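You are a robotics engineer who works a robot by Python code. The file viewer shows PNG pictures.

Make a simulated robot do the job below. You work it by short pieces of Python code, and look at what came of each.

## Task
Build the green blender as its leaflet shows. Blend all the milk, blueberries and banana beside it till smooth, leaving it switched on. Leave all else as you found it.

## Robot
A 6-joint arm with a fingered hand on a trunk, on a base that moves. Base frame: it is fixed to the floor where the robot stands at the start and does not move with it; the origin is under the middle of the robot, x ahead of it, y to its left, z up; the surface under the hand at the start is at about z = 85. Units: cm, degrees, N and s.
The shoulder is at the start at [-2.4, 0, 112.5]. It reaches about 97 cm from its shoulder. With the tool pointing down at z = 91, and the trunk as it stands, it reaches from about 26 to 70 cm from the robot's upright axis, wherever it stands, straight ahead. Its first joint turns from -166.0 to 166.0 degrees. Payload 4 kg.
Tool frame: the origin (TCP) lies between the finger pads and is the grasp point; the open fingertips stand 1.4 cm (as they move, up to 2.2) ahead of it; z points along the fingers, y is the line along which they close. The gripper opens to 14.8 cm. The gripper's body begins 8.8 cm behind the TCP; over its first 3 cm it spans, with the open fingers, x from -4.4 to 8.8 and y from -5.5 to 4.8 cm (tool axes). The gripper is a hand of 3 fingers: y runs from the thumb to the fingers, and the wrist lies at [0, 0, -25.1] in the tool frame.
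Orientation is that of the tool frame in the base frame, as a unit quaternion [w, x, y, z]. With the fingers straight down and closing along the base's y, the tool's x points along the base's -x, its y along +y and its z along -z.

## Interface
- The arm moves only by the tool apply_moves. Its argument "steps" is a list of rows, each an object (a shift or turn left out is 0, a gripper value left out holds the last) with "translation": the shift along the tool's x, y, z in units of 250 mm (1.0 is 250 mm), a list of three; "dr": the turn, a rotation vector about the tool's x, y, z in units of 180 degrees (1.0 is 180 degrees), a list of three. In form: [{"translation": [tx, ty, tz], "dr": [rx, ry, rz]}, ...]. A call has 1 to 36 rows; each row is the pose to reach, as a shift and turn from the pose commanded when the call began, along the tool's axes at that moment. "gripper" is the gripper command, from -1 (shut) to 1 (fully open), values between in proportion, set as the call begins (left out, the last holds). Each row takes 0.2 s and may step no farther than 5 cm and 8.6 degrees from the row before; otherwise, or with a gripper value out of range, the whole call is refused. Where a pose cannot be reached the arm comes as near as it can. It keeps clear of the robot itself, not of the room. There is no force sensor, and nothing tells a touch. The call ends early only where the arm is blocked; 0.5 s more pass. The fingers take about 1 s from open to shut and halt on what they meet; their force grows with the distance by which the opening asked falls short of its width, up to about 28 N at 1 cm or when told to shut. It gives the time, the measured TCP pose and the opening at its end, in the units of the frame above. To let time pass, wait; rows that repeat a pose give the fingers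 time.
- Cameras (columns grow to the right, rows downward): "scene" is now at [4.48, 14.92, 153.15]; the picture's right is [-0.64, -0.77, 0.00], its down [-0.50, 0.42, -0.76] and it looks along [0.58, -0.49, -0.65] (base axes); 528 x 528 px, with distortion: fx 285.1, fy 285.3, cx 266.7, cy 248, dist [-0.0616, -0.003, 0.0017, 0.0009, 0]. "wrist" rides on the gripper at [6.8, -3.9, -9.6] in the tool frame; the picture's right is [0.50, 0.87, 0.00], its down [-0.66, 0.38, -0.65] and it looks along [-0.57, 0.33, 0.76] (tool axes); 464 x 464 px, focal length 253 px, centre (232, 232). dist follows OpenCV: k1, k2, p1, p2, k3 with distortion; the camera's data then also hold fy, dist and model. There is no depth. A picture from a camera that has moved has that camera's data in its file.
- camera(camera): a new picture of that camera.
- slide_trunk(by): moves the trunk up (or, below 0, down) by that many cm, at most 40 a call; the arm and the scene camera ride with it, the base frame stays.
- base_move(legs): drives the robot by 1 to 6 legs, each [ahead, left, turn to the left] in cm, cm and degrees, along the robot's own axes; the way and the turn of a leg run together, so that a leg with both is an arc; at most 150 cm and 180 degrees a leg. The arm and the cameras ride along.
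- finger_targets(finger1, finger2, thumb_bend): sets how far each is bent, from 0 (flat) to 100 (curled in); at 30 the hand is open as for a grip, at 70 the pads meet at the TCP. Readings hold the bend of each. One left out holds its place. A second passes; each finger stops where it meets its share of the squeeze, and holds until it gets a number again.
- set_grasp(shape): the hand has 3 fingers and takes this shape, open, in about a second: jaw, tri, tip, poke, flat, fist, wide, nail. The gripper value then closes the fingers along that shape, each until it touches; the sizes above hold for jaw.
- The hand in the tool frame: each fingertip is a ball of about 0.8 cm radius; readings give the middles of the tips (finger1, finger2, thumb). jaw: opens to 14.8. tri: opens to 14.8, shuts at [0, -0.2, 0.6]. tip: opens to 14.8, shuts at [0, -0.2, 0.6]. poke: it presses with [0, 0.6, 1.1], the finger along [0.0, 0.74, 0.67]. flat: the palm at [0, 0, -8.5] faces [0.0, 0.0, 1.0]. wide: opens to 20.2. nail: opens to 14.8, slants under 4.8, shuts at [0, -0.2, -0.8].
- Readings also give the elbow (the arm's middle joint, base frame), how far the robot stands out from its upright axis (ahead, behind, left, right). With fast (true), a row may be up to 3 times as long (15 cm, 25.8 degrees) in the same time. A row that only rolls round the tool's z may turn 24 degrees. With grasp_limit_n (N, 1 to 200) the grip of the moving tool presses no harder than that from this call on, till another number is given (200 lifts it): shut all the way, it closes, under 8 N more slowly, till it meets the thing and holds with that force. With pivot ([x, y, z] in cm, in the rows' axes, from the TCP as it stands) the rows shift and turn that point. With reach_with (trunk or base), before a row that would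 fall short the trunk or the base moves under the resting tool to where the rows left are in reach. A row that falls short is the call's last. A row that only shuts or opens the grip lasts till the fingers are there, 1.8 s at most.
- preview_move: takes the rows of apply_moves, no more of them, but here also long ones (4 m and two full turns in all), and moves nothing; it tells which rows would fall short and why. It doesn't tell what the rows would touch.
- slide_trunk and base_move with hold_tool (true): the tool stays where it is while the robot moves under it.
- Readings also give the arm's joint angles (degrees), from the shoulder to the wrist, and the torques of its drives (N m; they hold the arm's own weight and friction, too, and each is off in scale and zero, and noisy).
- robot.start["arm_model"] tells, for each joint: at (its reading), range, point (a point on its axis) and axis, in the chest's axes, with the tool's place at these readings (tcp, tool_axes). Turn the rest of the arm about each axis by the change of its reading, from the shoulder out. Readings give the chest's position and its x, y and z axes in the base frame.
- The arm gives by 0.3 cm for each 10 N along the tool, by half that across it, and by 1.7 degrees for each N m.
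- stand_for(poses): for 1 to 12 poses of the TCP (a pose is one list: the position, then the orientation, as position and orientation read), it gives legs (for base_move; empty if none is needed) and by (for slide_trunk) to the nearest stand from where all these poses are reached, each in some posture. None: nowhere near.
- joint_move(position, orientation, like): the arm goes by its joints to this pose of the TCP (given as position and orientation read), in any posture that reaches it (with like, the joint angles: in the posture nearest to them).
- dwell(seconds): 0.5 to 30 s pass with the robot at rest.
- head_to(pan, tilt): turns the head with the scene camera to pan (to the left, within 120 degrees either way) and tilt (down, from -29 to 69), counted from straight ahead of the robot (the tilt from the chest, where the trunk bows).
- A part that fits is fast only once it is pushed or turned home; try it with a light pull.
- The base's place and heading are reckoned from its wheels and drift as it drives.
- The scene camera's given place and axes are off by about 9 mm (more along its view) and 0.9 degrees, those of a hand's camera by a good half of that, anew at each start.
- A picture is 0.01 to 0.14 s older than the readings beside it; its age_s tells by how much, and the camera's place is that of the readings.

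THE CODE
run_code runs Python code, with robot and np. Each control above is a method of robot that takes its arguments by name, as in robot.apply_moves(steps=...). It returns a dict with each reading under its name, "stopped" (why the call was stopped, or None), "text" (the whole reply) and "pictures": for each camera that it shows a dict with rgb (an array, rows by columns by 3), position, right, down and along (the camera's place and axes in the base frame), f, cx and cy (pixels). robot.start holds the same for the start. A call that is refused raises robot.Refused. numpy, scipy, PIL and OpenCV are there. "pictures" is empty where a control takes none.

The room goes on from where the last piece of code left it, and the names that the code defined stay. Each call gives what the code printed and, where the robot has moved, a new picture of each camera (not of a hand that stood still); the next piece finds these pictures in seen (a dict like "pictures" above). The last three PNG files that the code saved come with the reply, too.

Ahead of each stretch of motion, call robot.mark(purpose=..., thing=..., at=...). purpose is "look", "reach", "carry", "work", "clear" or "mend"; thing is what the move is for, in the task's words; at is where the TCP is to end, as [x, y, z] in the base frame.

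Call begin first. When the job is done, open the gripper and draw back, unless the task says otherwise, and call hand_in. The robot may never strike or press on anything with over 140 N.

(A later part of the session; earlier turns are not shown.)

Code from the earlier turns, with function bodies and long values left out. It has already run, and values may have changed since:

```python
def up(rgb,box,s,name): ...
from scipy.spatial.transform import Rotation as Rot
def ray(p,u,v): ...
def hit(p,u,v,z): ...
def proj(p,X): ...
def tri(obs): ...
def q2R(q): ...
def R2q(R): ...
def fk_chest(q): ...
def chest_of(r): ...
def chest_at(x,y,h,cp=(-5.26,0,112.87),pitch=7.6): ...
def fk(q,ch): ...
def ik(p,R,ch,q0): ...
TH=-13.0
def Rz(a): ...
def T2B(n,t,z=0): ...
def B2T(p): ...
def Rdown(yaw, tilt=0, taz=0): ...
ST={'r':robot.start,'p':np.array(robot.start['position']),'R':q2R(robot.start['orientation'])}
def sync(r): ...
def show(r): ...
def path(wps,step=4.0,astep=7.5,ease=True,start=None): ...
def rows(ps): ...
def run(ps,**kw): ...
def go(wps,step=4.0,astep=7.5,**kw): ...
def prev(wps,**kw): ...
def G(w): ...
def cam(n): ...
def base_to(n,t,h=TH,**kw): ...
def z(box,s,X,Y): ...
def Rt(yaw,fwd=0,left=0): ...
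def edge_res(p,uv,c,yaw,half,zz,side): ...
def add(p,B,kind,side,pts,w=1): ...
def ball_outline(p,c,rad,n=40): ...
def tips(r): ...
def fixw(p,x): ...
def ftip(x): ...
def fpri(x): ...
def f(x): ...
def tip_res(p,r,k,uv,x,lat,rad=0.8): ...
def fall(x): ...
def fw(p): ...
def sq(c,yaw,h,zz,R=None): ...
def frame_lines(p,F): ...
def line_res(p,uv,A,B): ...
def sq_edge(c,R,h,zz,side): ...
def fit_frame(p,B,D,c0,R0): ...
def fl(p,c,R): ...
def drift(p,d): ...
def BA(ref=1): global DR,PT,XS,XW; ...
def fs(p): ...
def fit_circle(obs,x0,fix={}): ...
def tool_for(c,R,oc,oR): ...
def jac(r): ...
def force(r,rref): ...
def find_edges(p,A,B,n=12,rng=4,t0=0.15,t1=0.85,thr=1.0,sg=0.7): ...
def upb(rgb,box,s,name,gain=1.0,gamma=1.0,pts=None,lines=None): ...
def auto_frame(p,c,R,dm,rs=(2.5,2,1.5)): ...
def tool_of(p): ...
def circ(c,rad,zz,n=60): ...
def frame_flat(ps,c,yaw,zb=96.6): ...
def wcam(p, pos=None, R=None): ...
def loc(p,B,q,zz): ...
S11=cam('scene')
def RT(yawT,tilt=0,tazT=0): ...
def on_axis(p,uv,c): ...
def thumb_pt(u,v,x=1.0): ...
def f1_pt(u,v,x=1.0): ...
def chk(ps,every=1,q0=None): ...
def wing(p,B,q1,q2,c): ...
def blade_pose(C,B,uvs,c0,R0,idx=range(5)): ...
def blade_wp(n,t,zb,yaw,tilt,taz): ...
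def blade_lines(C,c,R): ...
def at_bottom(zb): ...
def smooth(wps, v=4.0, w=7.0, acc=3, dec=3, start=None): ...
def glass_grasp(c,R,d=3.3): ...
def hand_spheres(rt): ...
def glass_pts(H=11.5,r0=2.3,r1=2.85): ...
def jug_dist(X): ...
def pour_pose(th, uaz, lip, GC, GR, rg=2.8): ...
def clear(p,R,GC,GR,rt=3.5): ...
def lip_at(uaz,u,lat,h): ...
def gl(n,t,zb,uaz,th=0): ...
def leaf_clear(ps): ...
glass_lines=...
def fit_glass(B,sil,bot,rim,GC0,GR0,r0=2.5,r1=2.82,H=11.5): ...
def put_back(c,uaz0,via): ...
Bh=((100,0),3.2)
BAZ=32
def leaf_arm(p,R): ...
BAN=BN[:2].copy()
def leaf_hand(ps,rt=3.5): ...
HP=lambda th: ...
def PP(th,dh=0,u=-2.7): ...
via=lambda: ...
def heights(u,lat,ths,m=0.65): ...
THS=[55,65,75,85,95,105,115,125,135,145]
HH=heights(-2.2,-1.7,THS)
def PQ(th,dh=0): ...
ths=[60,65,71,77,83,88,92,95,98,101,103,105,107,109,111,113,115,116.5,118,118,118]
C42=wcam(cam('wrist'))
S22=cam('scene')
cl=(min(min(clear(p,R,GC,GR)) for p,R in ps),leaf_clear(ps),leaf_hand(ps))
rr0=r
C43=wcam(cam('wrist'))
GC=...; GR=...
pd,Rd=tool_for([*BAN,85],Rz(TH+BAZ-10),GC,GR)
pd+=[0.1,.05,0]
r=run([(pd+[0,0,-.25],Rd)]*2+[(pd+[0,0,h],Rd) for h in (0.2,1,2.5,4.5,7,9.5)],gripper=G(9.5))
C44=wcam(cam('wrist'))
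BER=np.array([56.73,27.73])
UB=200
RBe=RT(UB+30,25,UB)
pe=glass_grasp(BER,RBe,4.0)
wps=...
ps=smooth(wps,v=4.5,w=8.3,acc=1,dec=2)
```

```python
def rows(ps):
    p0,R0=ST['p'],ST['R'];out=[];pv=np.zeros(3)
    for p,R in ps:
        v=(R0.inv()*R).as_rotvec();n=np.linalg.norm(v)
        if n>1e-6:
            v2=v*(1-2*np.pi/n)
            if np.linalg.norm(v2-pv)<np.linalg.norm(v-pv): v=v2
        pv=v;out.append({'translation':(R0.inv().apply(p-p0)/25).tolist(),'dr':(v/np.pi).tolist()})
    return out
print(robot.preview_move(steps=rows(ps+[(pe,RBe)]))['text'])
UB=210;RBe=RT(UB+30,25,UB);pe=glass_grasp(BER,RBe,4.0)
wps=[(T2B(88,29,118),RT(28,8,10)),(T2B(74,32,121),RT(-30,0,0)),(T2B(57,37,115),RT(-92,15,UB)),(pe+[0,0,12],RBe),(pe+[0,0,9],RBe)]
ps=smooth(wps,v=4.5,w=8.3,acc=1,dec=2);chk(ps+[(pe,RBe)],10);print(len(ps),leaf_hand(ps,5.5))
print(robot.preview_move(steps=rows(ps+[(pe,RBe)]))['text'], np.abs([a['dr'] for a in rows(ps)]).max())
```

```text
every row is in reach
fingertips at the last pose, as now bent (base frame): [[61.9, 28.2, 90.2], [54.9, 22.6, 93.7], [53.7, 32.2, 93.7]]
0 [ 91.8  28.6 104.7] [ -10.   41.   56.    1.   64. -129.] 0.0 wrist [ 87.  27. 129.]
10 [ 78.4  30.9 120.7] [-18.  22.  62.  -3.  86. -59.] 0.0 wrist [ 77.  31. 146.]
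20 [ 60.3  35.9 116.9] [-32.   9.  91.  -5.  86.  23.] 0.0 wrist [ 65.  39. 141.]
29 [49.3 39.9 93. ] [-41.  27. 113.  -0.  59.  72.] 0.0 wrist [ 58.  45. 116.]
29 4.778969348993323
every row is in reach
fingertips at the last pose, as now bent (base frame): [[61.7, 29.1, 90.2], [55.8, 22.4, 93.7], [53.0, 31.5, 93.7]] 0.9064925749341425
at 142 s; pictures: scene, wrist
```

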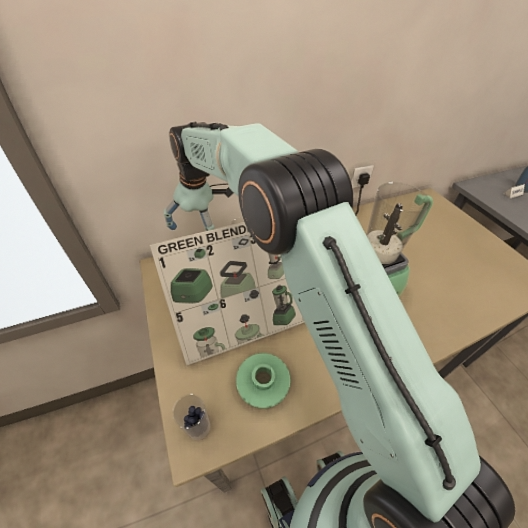

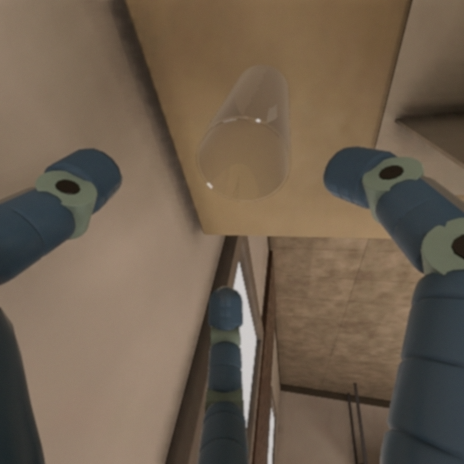

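```python
ch=chest_of(ST['r'])
for j1 in (-32,-38,-44,-50,-60):
    p,R,_=fk([j1,9,0,91,-5,86,-60],ch)
    print(j1,robot.preview_move(steps=rows([(T2B(74,32,121),RT(-30,0,0)),(p,Rot.from_matrix(R))]))['text'].split('\n')[0])
```

```text
-32 every row is in reach
-38 every row is in reach
-44 every row is in reach
-50 every row is in reach
-60 every row is in reach
at 142 s; pictures: scene, wrist
```

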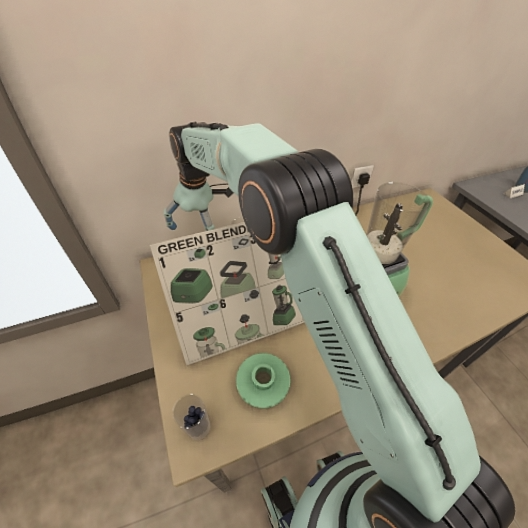

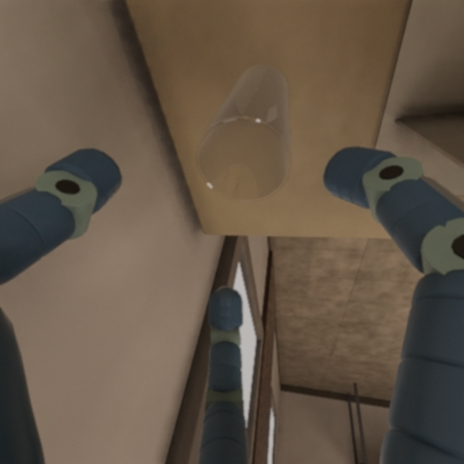

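```python
for j1,j2 in ((-70,9),(-80,9),(-90,30),(-60,30),(-50,25)):
    p,R,pts=fk([j1,j2,0,91,-5,66,-60],ch)
    print(j1,j2,B2T(pts[3]).round(0),robot.preview_move(steps=rows([(T2B(74,32,121),RT(-30,0,0)),(p,Rot.from_matrix(R))]))['text'].split('\n')[0])
print(B2T(S11['position']))
```

```text
-70 9 [ 31.  24. 148.] every row is in reach
-80 9 [ 30.  25. 148.] would fall short: row 2 (row 2: the arm would meet the robot's body; short by 9.0 cm and 14.0 degrees; no clear posture reaches the last pose from here; it does with the base 0.0 cm ahead and 10.0 to the left; it does with the tool turned by [-9.0, 12.0, 2.0] degrees about the base axes; with reach_with the robot looks for a place from which the rows are in reach)
-90 30 [ 27.  37. 143.] would fall short: row 2 (row 2: the arm would meet the robot's body; short by 17.6 cm and 26.0 degrees; no clear posture reaches the last pose from here; it does with the base -10.0 cm ahead and 0.0 to the left; it does with the tool turned by [-30.0, -2.0, 3.0] degrees about the base axes; with reach_with the robot looks for a place from which the rows are in reach)
-60 30 [ 38.  35. 141.] every row is in reach
-50 25 [ 40.  30. 143.] every row is in reach
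[ 31.19  33.16 152.41]
at 142 s; pictures: scene, wrist
```

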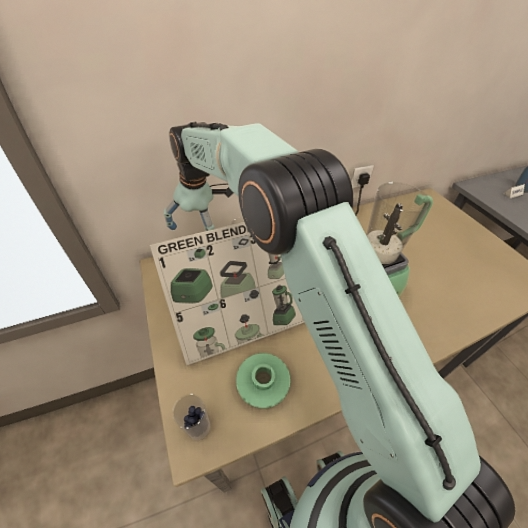

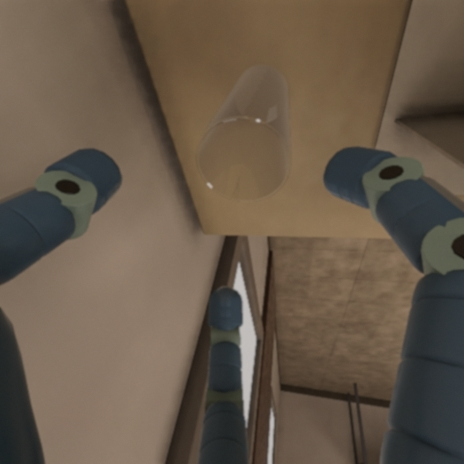

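```python
robot.mark(purpose='reach',thing='blueberries',at=pe.tolist())
r=run(ps)
C45=wcam(cam('wrist'))
upb(C45['rgb'],(100,0,420,330),3.2,'a.png',1.5,.9,lines=[proj(C45,circ(BER,2.8,96.5)),proj(C45,circ(BER,2.5,85))])
```

```text
t 148.7 pos [57.06, 27.76, 102.01] T [ 49.35  39.88 102.01] q [-0.026, 0.896, 0.387, -0.217] w 9.43 bend [44.0, 44.0, 45.0] stop None
  J [-41.4, 17.6, 0.0, 109.5, 0.3, 71.9, 72.3] tq [-1.77, -13.68, -0.1, -5.86, 0.21, 0.43, 0.07] base [28.49, 9.29, -13.0] trunk [-27.5, 4.2]
  err [ 0.09 -0.04 -0.03] rot [ 0.01  0.26 -0.3 ]
at 149 s; pictures: scene, wrist, a.png
```

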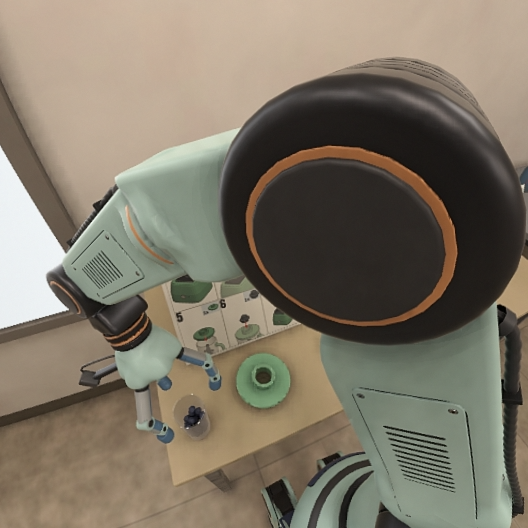

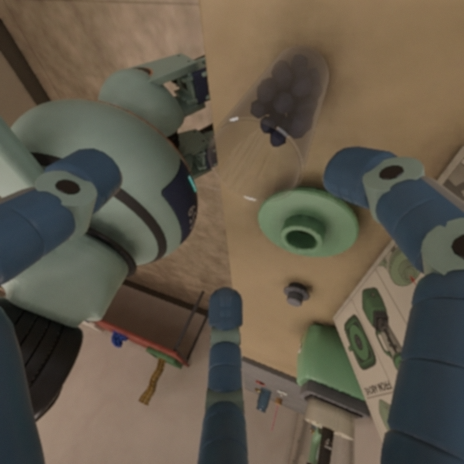

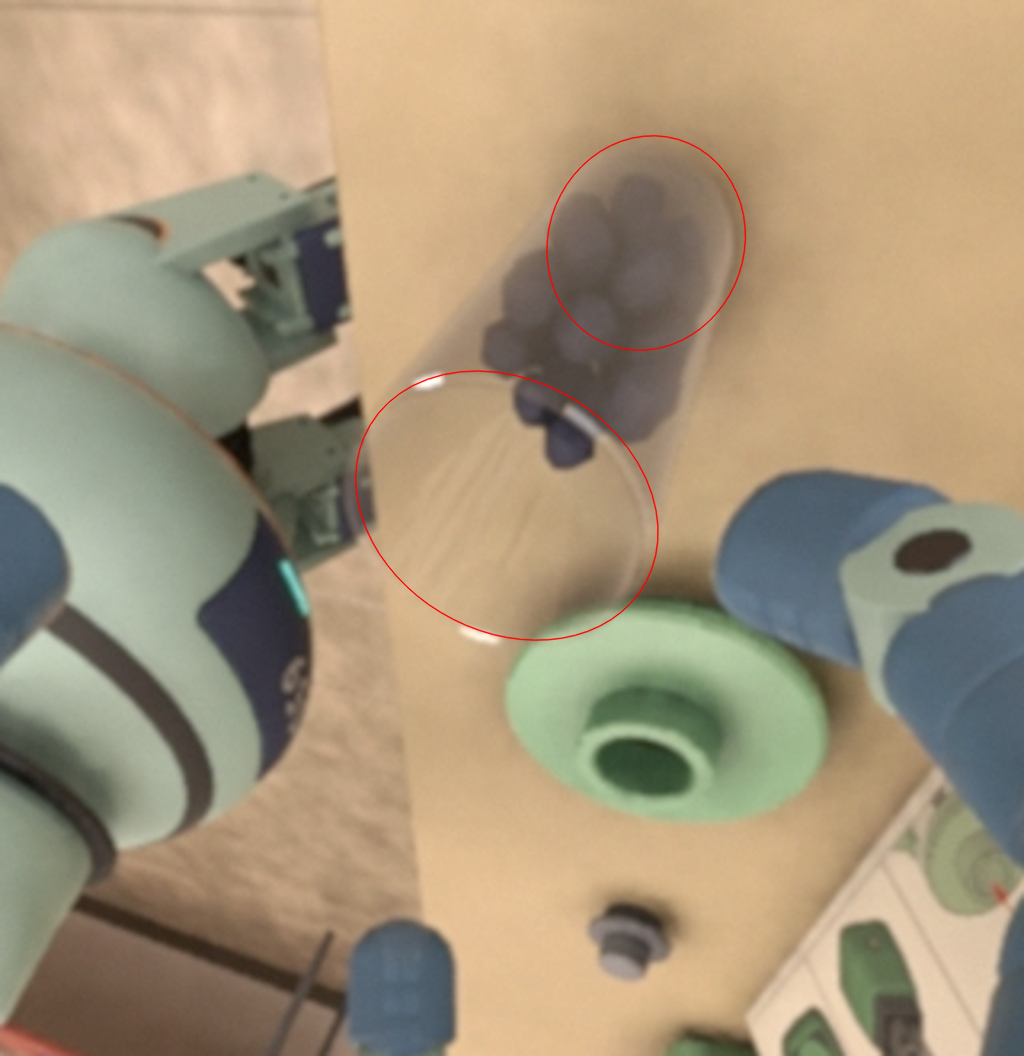

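```python
BB=fit_circle([(C45,z(*Bh,*q)) for q in [(428,378),(582,415),(345,490),(480,640),(647,540),(620,610),(500,373)]],[57,27.7,96.5,2.8],{2:96.5})
BER=BB[:2].copy();pe=glass_grasp(BER,RBe,4.0)+[-.08,.04,0]
r=run(smooth([(pe+[0,0,4],RBe),(pe,RBe,2)],v=2.5,acc=1,dec=2));re0=r
C46=wcam(cam('wrist'))
r=run([(pe,RBe)]*3,gripper=-1,grasp_limit_n=18);print(r['fingertips'])
C47=wcam(cam('wrist'))
GC=C47['tR'].inv().apply(np.array([*BER,85])-C47['tp']);GR=RBe.inv()*Rz(TH+UB)
upb(C47['rgb'],(30,30,430,420),2.6,'a.png',1.5,.9,lines=glass_lines(C47,C47['tp'],C47['tR'])[:2])
upb(C46['rgb'],(220,200,400,380),6,'b.png',1.5,.9)
```

```text
circle [56.51 27.63 96.5   2.88] T [48.84 39.63 96.5 ] 0.03
t 150.2 pos [56.88, 27.63, 93.0] T [49.21 39.72 93.  ] q [-0.026, 0.895, 0.388, -0.217] w 9.43 bend [44.0, 44.0, 45.0] stop None
  J [-40.4, 26.8, 0.0, 113.0, 0.0, 59.1, 71.4] tq [-2.62, -16.76, -0.04, -4.42, 0.12, 0.36, -0.01] base [28.49, 9.29, -13.0] trunk [-27.5, 4.2]
  err [ 0.21 -0.11 -0.04] rot [ 0.04  0.28 -0.15]
t 152.4 pos [56.9, 27.64, 93.05] T [49.22 39.73 93.05] q [-0.026, 0.896, 0.387, -0.215] w 5.22 bend [55.0, 57.0, 56.0] stop None
  J [-40.4, 26.7, 0.0, 113.1, -0.1, 59.0, 71.4] tq [-2.53, -15.62, 0.07, -4.92, 0.11, 0.41, 0.03] base [28.49, 9.3, -13.0] trunk [-27.5, 4.2]
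  err [ 0.23 -0.1   0.01] rot [ 0.1   0.05 -0.3 ]
[[2.93, 1.74, 0.56], [-2.79, 1.72, 0.53], [0.05, -3.34, 0.58]]
at 152 s; pictures: scene, wrist, a.png, b.png
```

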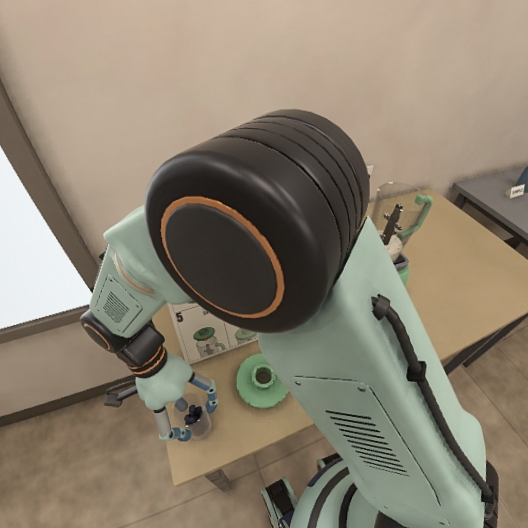

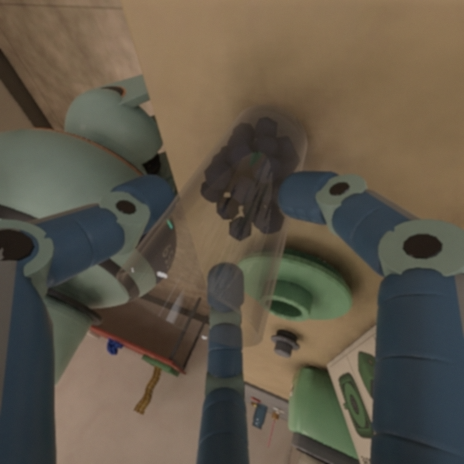

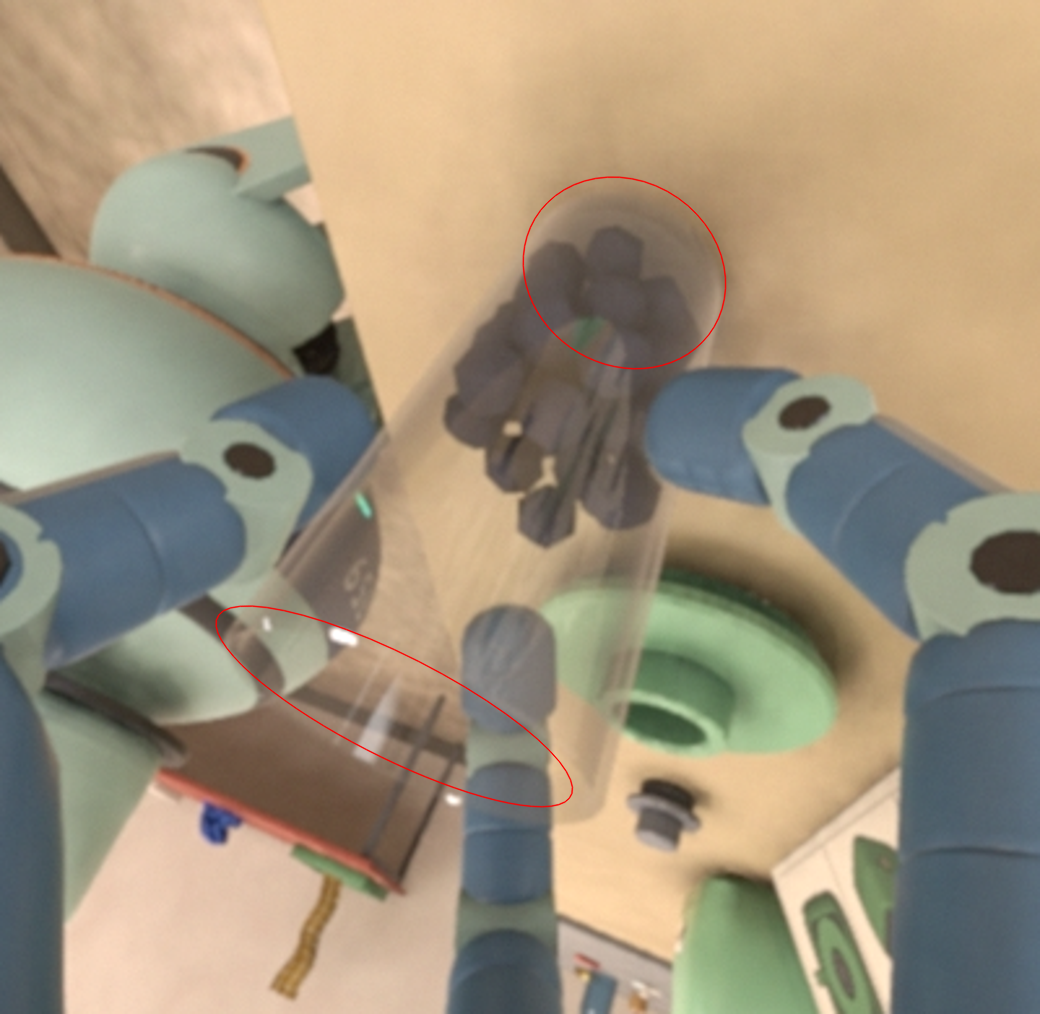

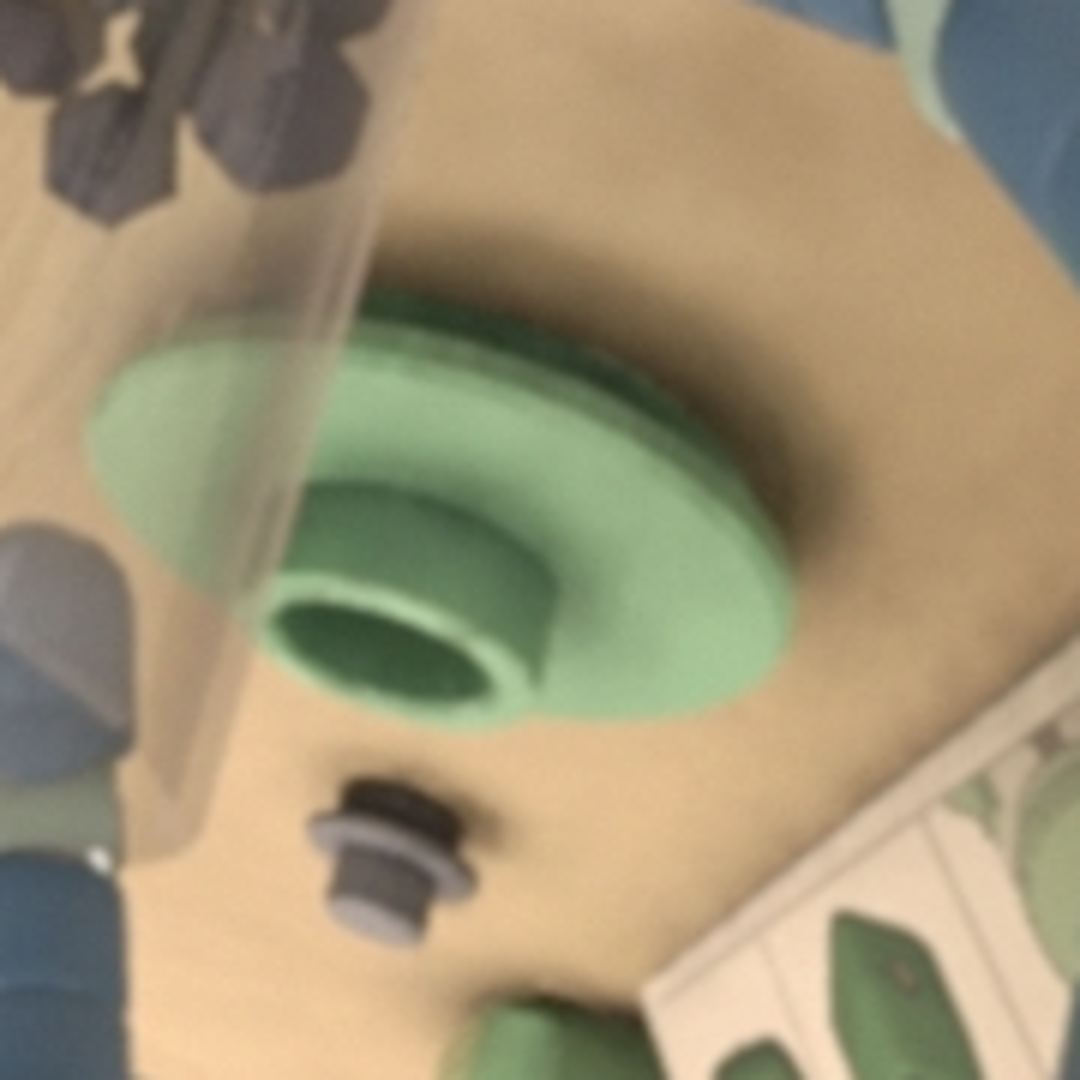

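```python
GR=GR*Rot.from_euler('y',-4,degrees=True);GC=GC+RBe.inv().apply(Rz(TH+UB).apply([0.45,0,0.15]))
e0=B2T([*BER,0]);UAZ=-160
viaB=lambda:[gl(e0[0]+.5,e0[1]-2,96,-163),gl(55,23,110,-162),gl(65,5,118.5,-160),gl(73,-5,118.5,-160,10)]
wps=[(pe+[0,0,3],RBe,1.5)]+viaB()+[PP(28,.5),PP(42,.5),PP(52,.5)]
ps=smooth(wps,v=4.0,w=7.5,acc=2,dec=3)
chk(ps,6);cl=(min(min(clear(p,R,GC,GR)) for p,R in ps),leaf_clear(ps),leaf_hand(ps));print(len(ps),cl)
if min(cl)>1.2:
    robot.mark(purpose='carry',thing='blueberries',at=ps[-1][0].tolist())
    r=run(ps);print(r['fingertips'])
    C48=wcam(cam('wrist'));S23=cam('scene')
    upb(C48['rgb'],(0,0,464,420),2.4,'a.png',1.5,.9,lines=glass_lines(C48,C48['tp'],C48['tR']))
    upb(S23['rgb'],(310,110,490,320),5.4,'b.png',1.1)
```

```text
0 [49.  39.8 93.2] [-41.  26. 113.  -0.  59.  72.] 0.0 wrist [ 58.  45. 116.]
6 [ 50.8  34.  109.3] [-35.   5. 111.  -2.  78.  67.] 0.0 wrist [ 59.  39. 133.]
12 [ 58.8  15.9 122.6] [-8.  1. 93. -9. 98. 36.] 0.0 wrist [ 66.  21. 146.]
18 [ 71.2  -3.7 126.4] [ 19.  21.  56.  -8. 104.   7.] 0.0 wrist [ 76.  -1. 151.]
24 [ 73.8 -10.7 122.2] [ 41.  16.  75.  30.  76. -19.] 0.0 wrist [ 65. -17. 145.]
26 [ 73.8 -10.7 122. ] [ 43.  16.  79.  37.  75. -24.] 0.0 wrist [ 63. -18. 144.]
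27 (np.float64(1.7780572784358288), np.float64(5.918178194669556), np.float64(11.129086293364518))
t 158.2 pos [69.63, -27.23, 122.01] T [ 73.97 -10.87 122.01] q [0.024, 0.873, 0.407, 0.267] w 5.2 bend [56.0, 57.0, 56.0] stop None
  J [43.2, 15.8, 0.0, 78.8, 36.7, 74.5, -24.1] tq [-0.25, -15.52, -0.53, -8.51, 0.61, -0.04, 0.1] base [28.49, 9.3, -13.0] trunk [-27.5, 4.2]
  err [ 0.15 -0.25 -0.01] rot [-0.03 -0.12 -0.03]
[[2.91, 1.93, 0.62], [-2.79, 1.59, 0.48], [0.02, -3.3, 0.49]]
at 158 s; pictures: scene, wrist, a.png, b.png
```

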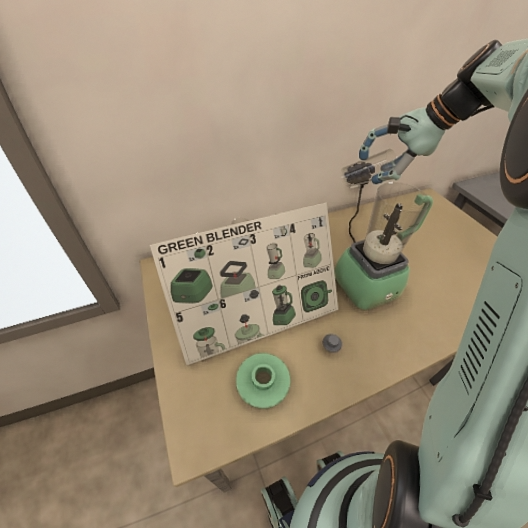

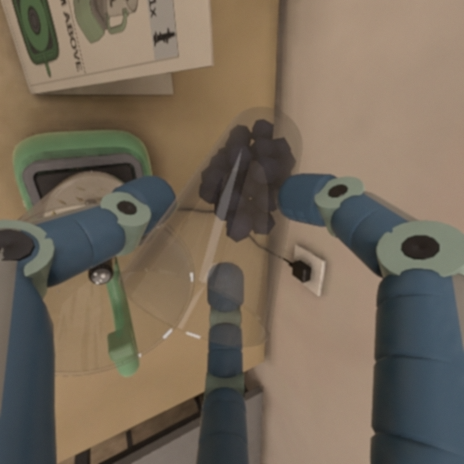

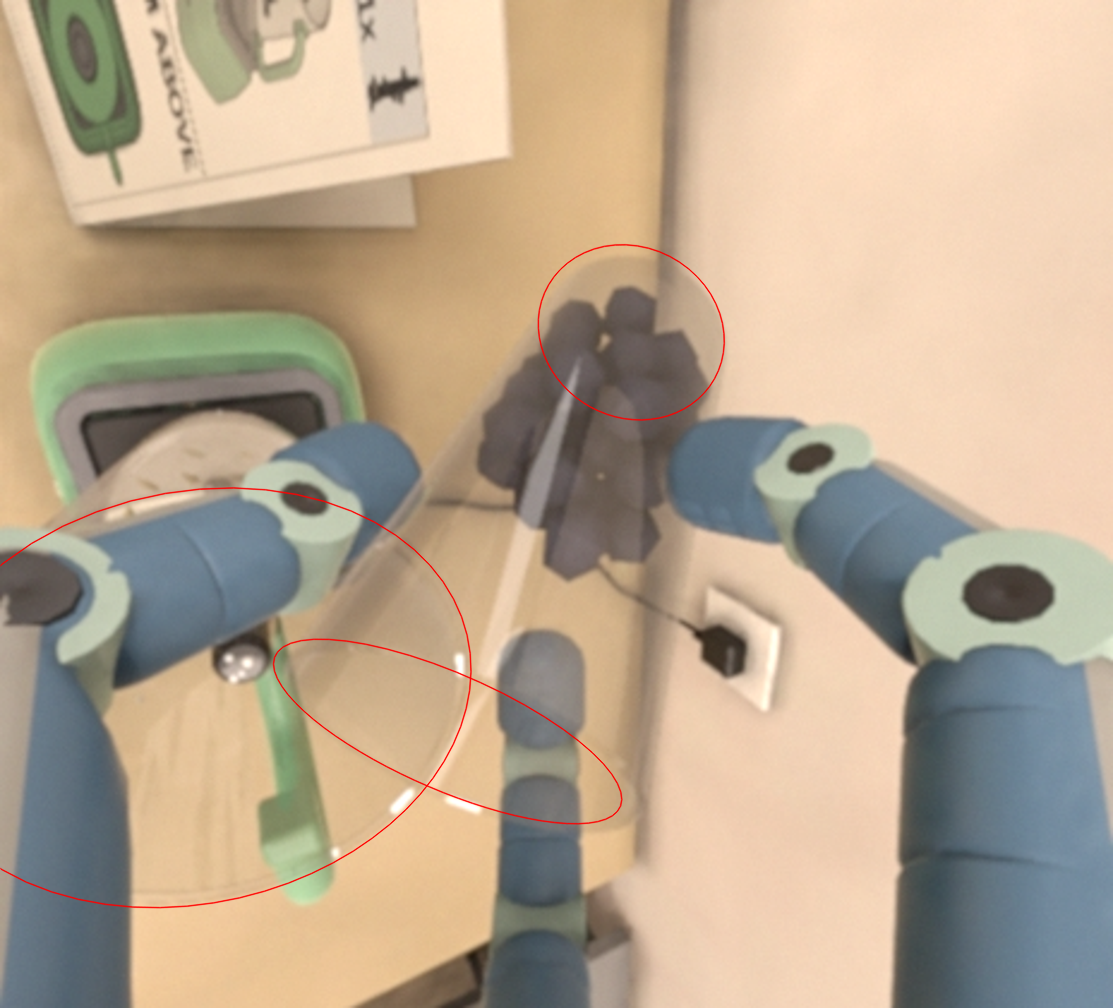

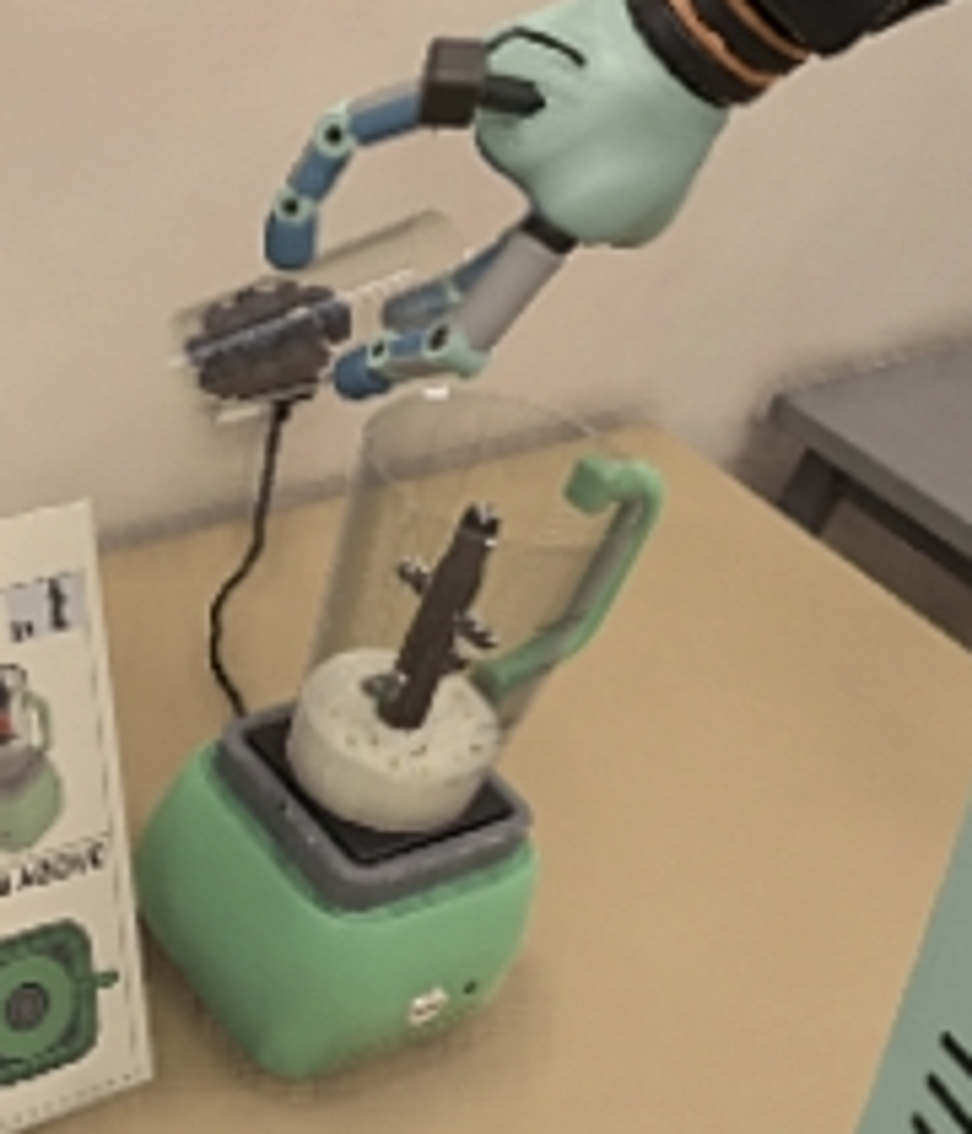

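```python
GC,GR=fit_glass(((0,0),2.4),[(535,315),(480,395),(425,480),(340,600),(722,360),(715,405),(680,590),(648,780)],[(575,268),(620,254),(665,262),(703,297)],[(463,805),(625,822),(570,832)],GC,GR,r0=2.45,r1=2.85)
print('alpha',np.degrees(np.arccos(-GR.apply([0,0,1])[2])),'lip',GC+GR.apply([2.8,0,11.5]))
THS=[45]+THS if THS[0]!=45 else THS
HH=heights(-2.5,-1.5,THS);print(HH)
def PQ(th,dh=0):
    ua=np.interp(th,[52,110,145],[-160,-166,-178]);return pour_pose(th,ua,lip_at(ua,-2.5,-1.5,np.interp(th,THS,HH)+dh),GC,GR)
ths=[55,60,66,72,77,81,84,87,89.5,92,94,96,98,100,102,104,106,108,110,112,114,116,117.5,118,118,118]
ps=[PQ(t,np.interp(t,[55,66],[0.7,0.15])) for t in ths];cl=min(min(clear(p,R,GC,GR,3.4)) for p,R in ps);print(cl,np.linalg.norm(ps[0][0]-ST['p']))
robot.mark(purpose='work',thing='blueberries',at=ps[-1][0].tolist())
if cl>0.6 and abs(np.degrees(np.arccos(-GR.apply([0,0,1])[2]))-20)<4:
    r=run(ps);print(r['fingertips'])
    C49=wcam(cam('wrist'));S24=cam('scene')
    upb(C49['rgb'],(0,0,464,464),2.4,'a.png',1.5,.9,lines=glass_lines(C49,C49['tp'],C49['tR']))
    upb(S24['rgb'],(310,110,490,320),5.4,'b.png',1.1)
```

```text
[-0.11  0.28 -0.04 -0.96 -0.71] [ 0.01  0.01 -0.04 -0.    0.02  0.04 -0.01  0.01  0.01  0.01  0.03  0.06
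  0.02  0.07  0.03 -0.01  0.03 -0.  ]
alpha 20.316360759511582 lip [-3.63 -1.76 -2.33]
[3.9, 3.0, 2.3, 1.6, 1.0, 0.8, 0.8, 1.8, 3.3, 4.9, 6.9]
0.8135173402236693 1.014562125226608
t 163.5 pos [66.9, -27.89, 124.0] T [ 71.46 -12.13 124.  ] q [0.126, 0.618, 0.224, 0.743] w 5.21 bend [56.0, 57.0, 56.0] stop None
  J [57.1, 22.1, 0.0, 113.2, 106.8, 94.2, -78.5] tq [0.73, -14.86, 0.83, -6.66, 0.7, 0.73, 0.03] base [28.49, 9.3, -13.0] trunk [-27.5, 4.2]
  err [ 0.17 -0.04 -0.01] rot [ 0.01 -0.1  -0.06]
[[2.91, 1.93, 0.62], [-2.79, 1.59, 0.48], [0.02, -3.3, 0.49]]
at 164 s; pictures: scene, wrist, a.png, b.png
```

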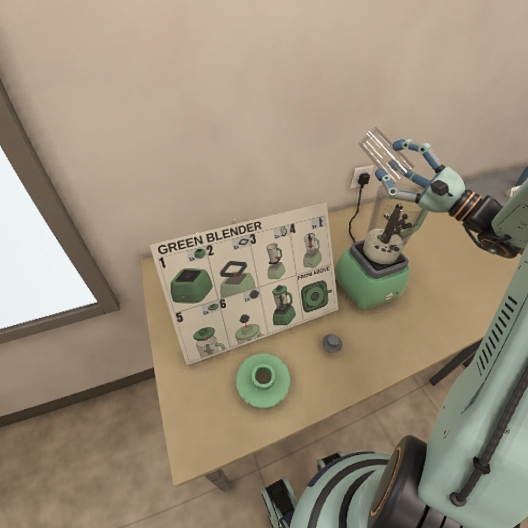

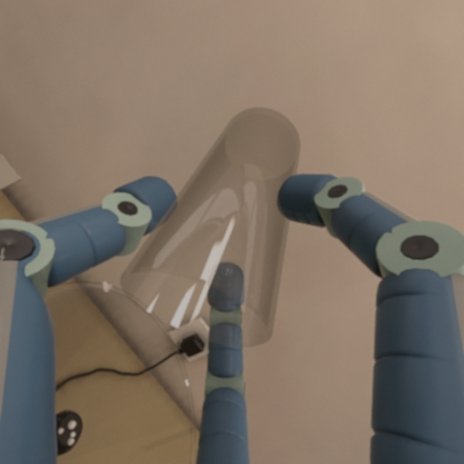

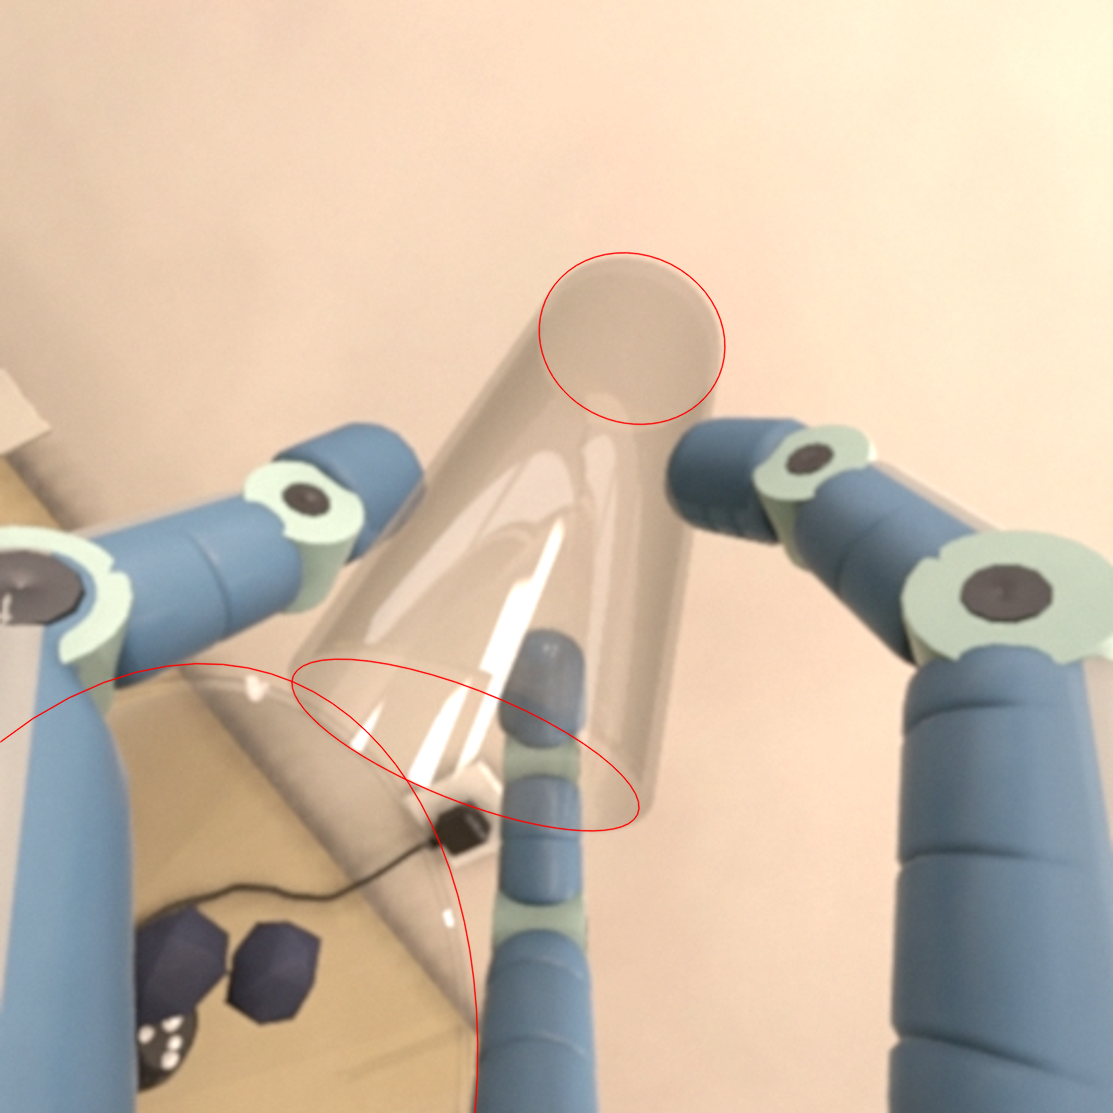

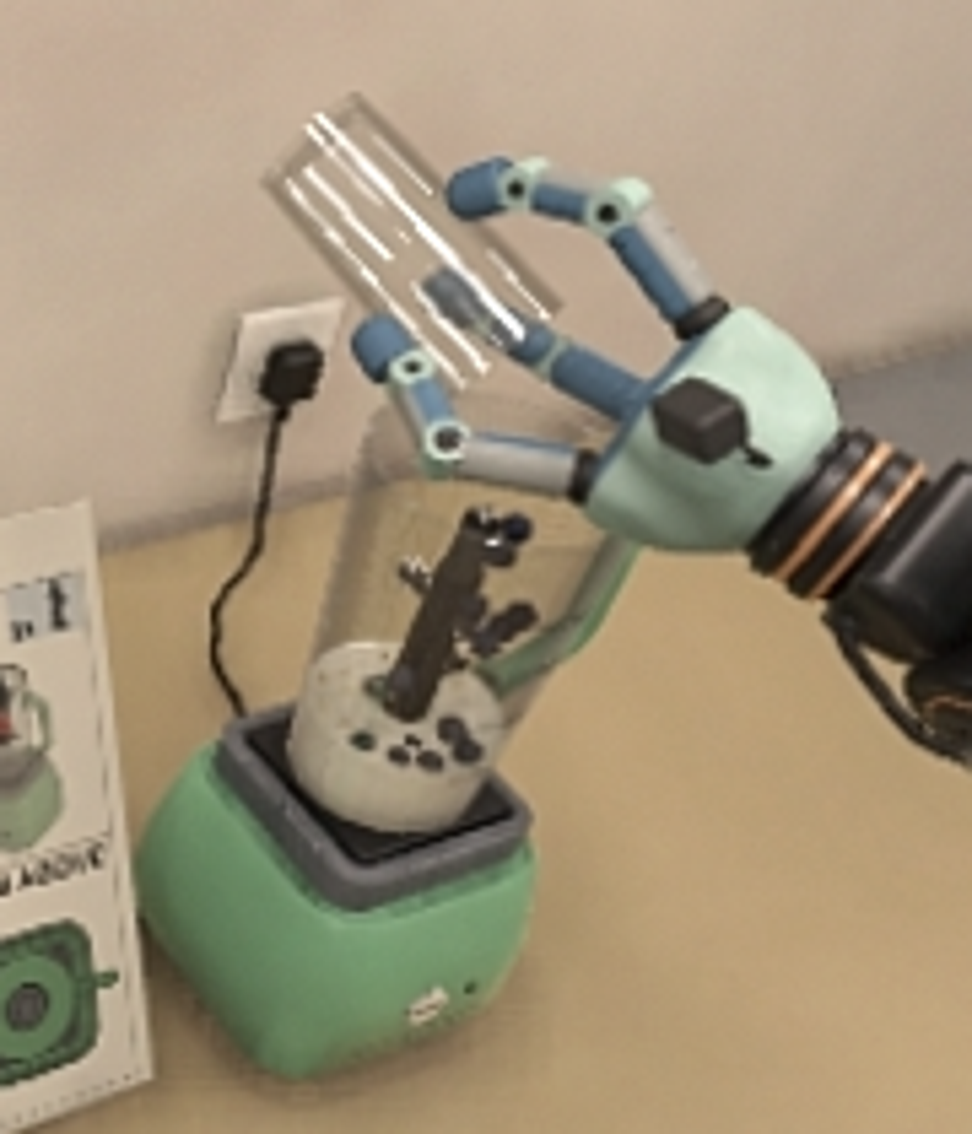

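```python
S25=cam('scene')
upb(S25['rgb'],(290,110,528,380),4.2,'b.png',1.1)
pd,Rd=tool_for([*BER,85],Rz(TH+UB),GC,GR*Rot.from_euler('y',-3,degrees=True))
wps=[PQ(t,1.3) for t in (105,85,62)]+[PP(42,1),PP(28,1)]+viaB()[::-1]+[(pd+[0,0,3.5],Rd),(pd+[0,0,0.9],Rd,1.5)]
ps=smooth(wps,v=4.4,w=8.2,acc=2,dec=2)
chk(ps,8);cl=(min(min(clear(p,R,GC,GR)) for p,R in ps),leaf_clear(ps),leaf_hand(ps));print(len(ps),cl)
```

```text
0 [ 71.4 -12.  123.8] [ 57.  21. 113. 104.  92. -77.] 0.0 wrist [ 49. -22. 122.]
8 [ 73.4 -10.3 122.2] [ 44.  14.  83.  40.  72. -26.] 0.0 wrist [ 61. -17. 143.]
16 [ 66.    3.7 126.4] [  9.  11.  72. -12. 103.  17.] 0.0 wrist [ 73.   8. 150.]
24 [ 51.7  31.7 111.8] [-33.   3. 110.  -4.  81.  64.] 0.0 wrist [ 59.  36. 135.]
31 [48.5 39.7 93.8] [-43.  21. 120.  -3.  51.  75.] 0.0 wrist [ 55.  44. 118.]
32 (np.float64(1.1413456928691448), np.float64(6.133179261592243), np.float64(11.531207414223024))
at 166 s; pictures: b.png
```

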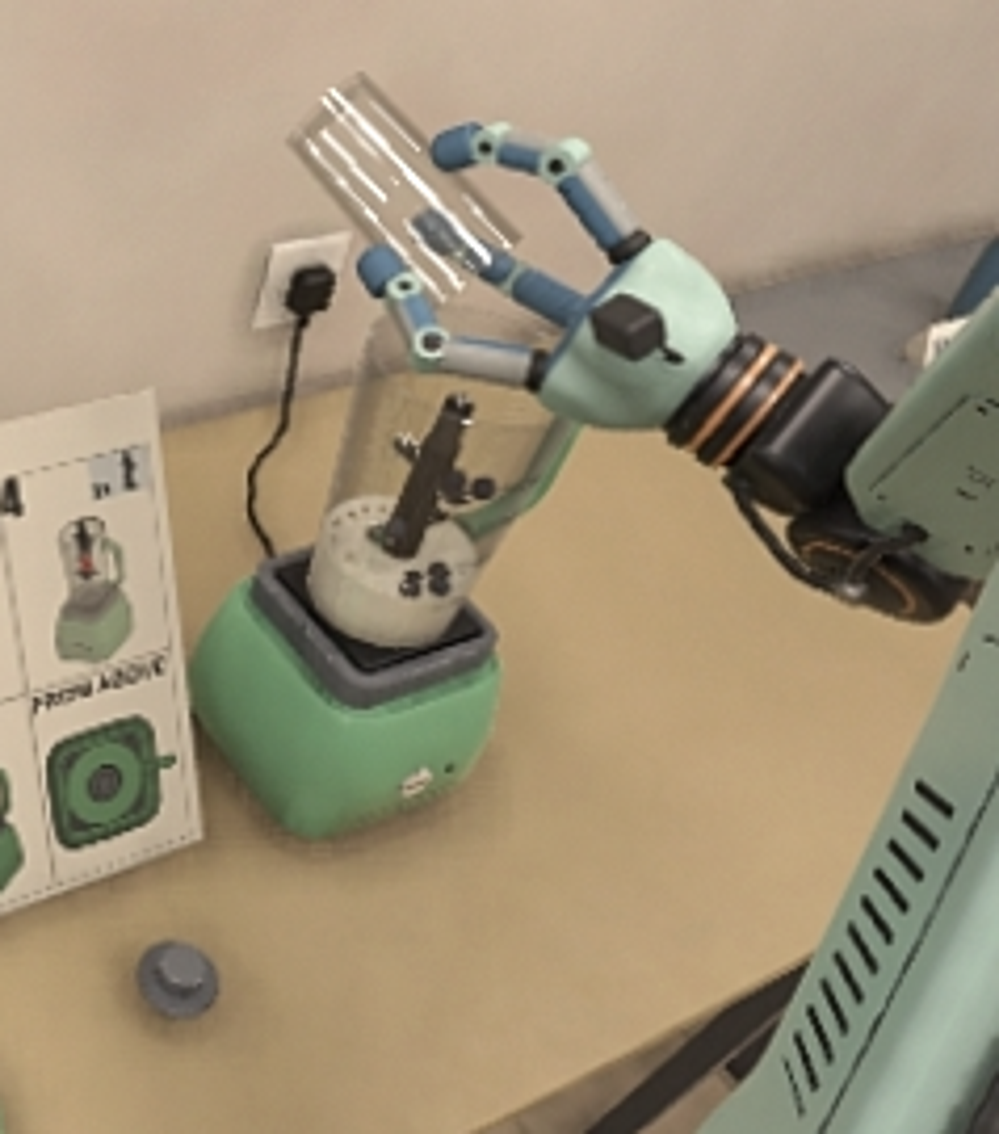

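```python
robot.mark(purpose='carry',thing='blueberry glass',at=pd.tolist())
r=run(smooth(wps[:5],v=4.4,w=8.2,acc=2,dec=0))
C50=wcam(cam('wrist'));S26=cam('scene')
r=run(smooth(wps[5:],v=4.4,w=8.2,acc=1,dec=2));rr0=r
C51=wcam(cam('wrist'))
upb(C50['rgb'],(0,40,300,340),3.6,'b.png',1.6,.9)
upb(S26['rgb'],(330,160,450,310),7,'c.png',1.2)
upb(C51['rgb'],(30,30,430,400),2.6,'a.png',1.5,.9,lines=glass_lines(C51,C51['tp'],C51['tR'])[:2])
```

```text
t 168.9 pos [69.22, -26.97, 125.29] T [ 73.51 -10.71 125.29] q [0.014, 0.905, 0.419, 0.066] w 5.12 bend [56.0, 57.0, 56.0] stop None
  J [33.4, 20.9, 0.0, 59.0, 10.7, 89.7, -5.3] tq [-0.27, -16.42, -0.18, -7.65, 0.24, -0.05, 0.11] base [28.5, 9.3, -13.0] trunk [-27.5, 4.2]
  err [ 0.18 -0.14  0.22] rot [-0.08 -0.    0.08]
t 173.3 pos [56.32, 27.66, 93.79] T [48.65 39.62 93.79] q [-0.009, 0.907, 0.394, -0.15] w 5.07 bend [56.0, 58.0, 57.0] stop None
  J [-42.4, 20.8, 0.0, 119.8, -2.9, 50.9, 75.2] tq [-2.39, -14.25, 0.23, -4.56, 0.16, 0.14, -0.04] base [28.49, 9.3, -13.0] trunk [-27.5, 4.2]
  err [ 0.11 -0.12 -0.03] rot [ 0.05 -0.02  0.16]
at 173 s; pictures: scene, wrist, b.png, c.png, a.png
```

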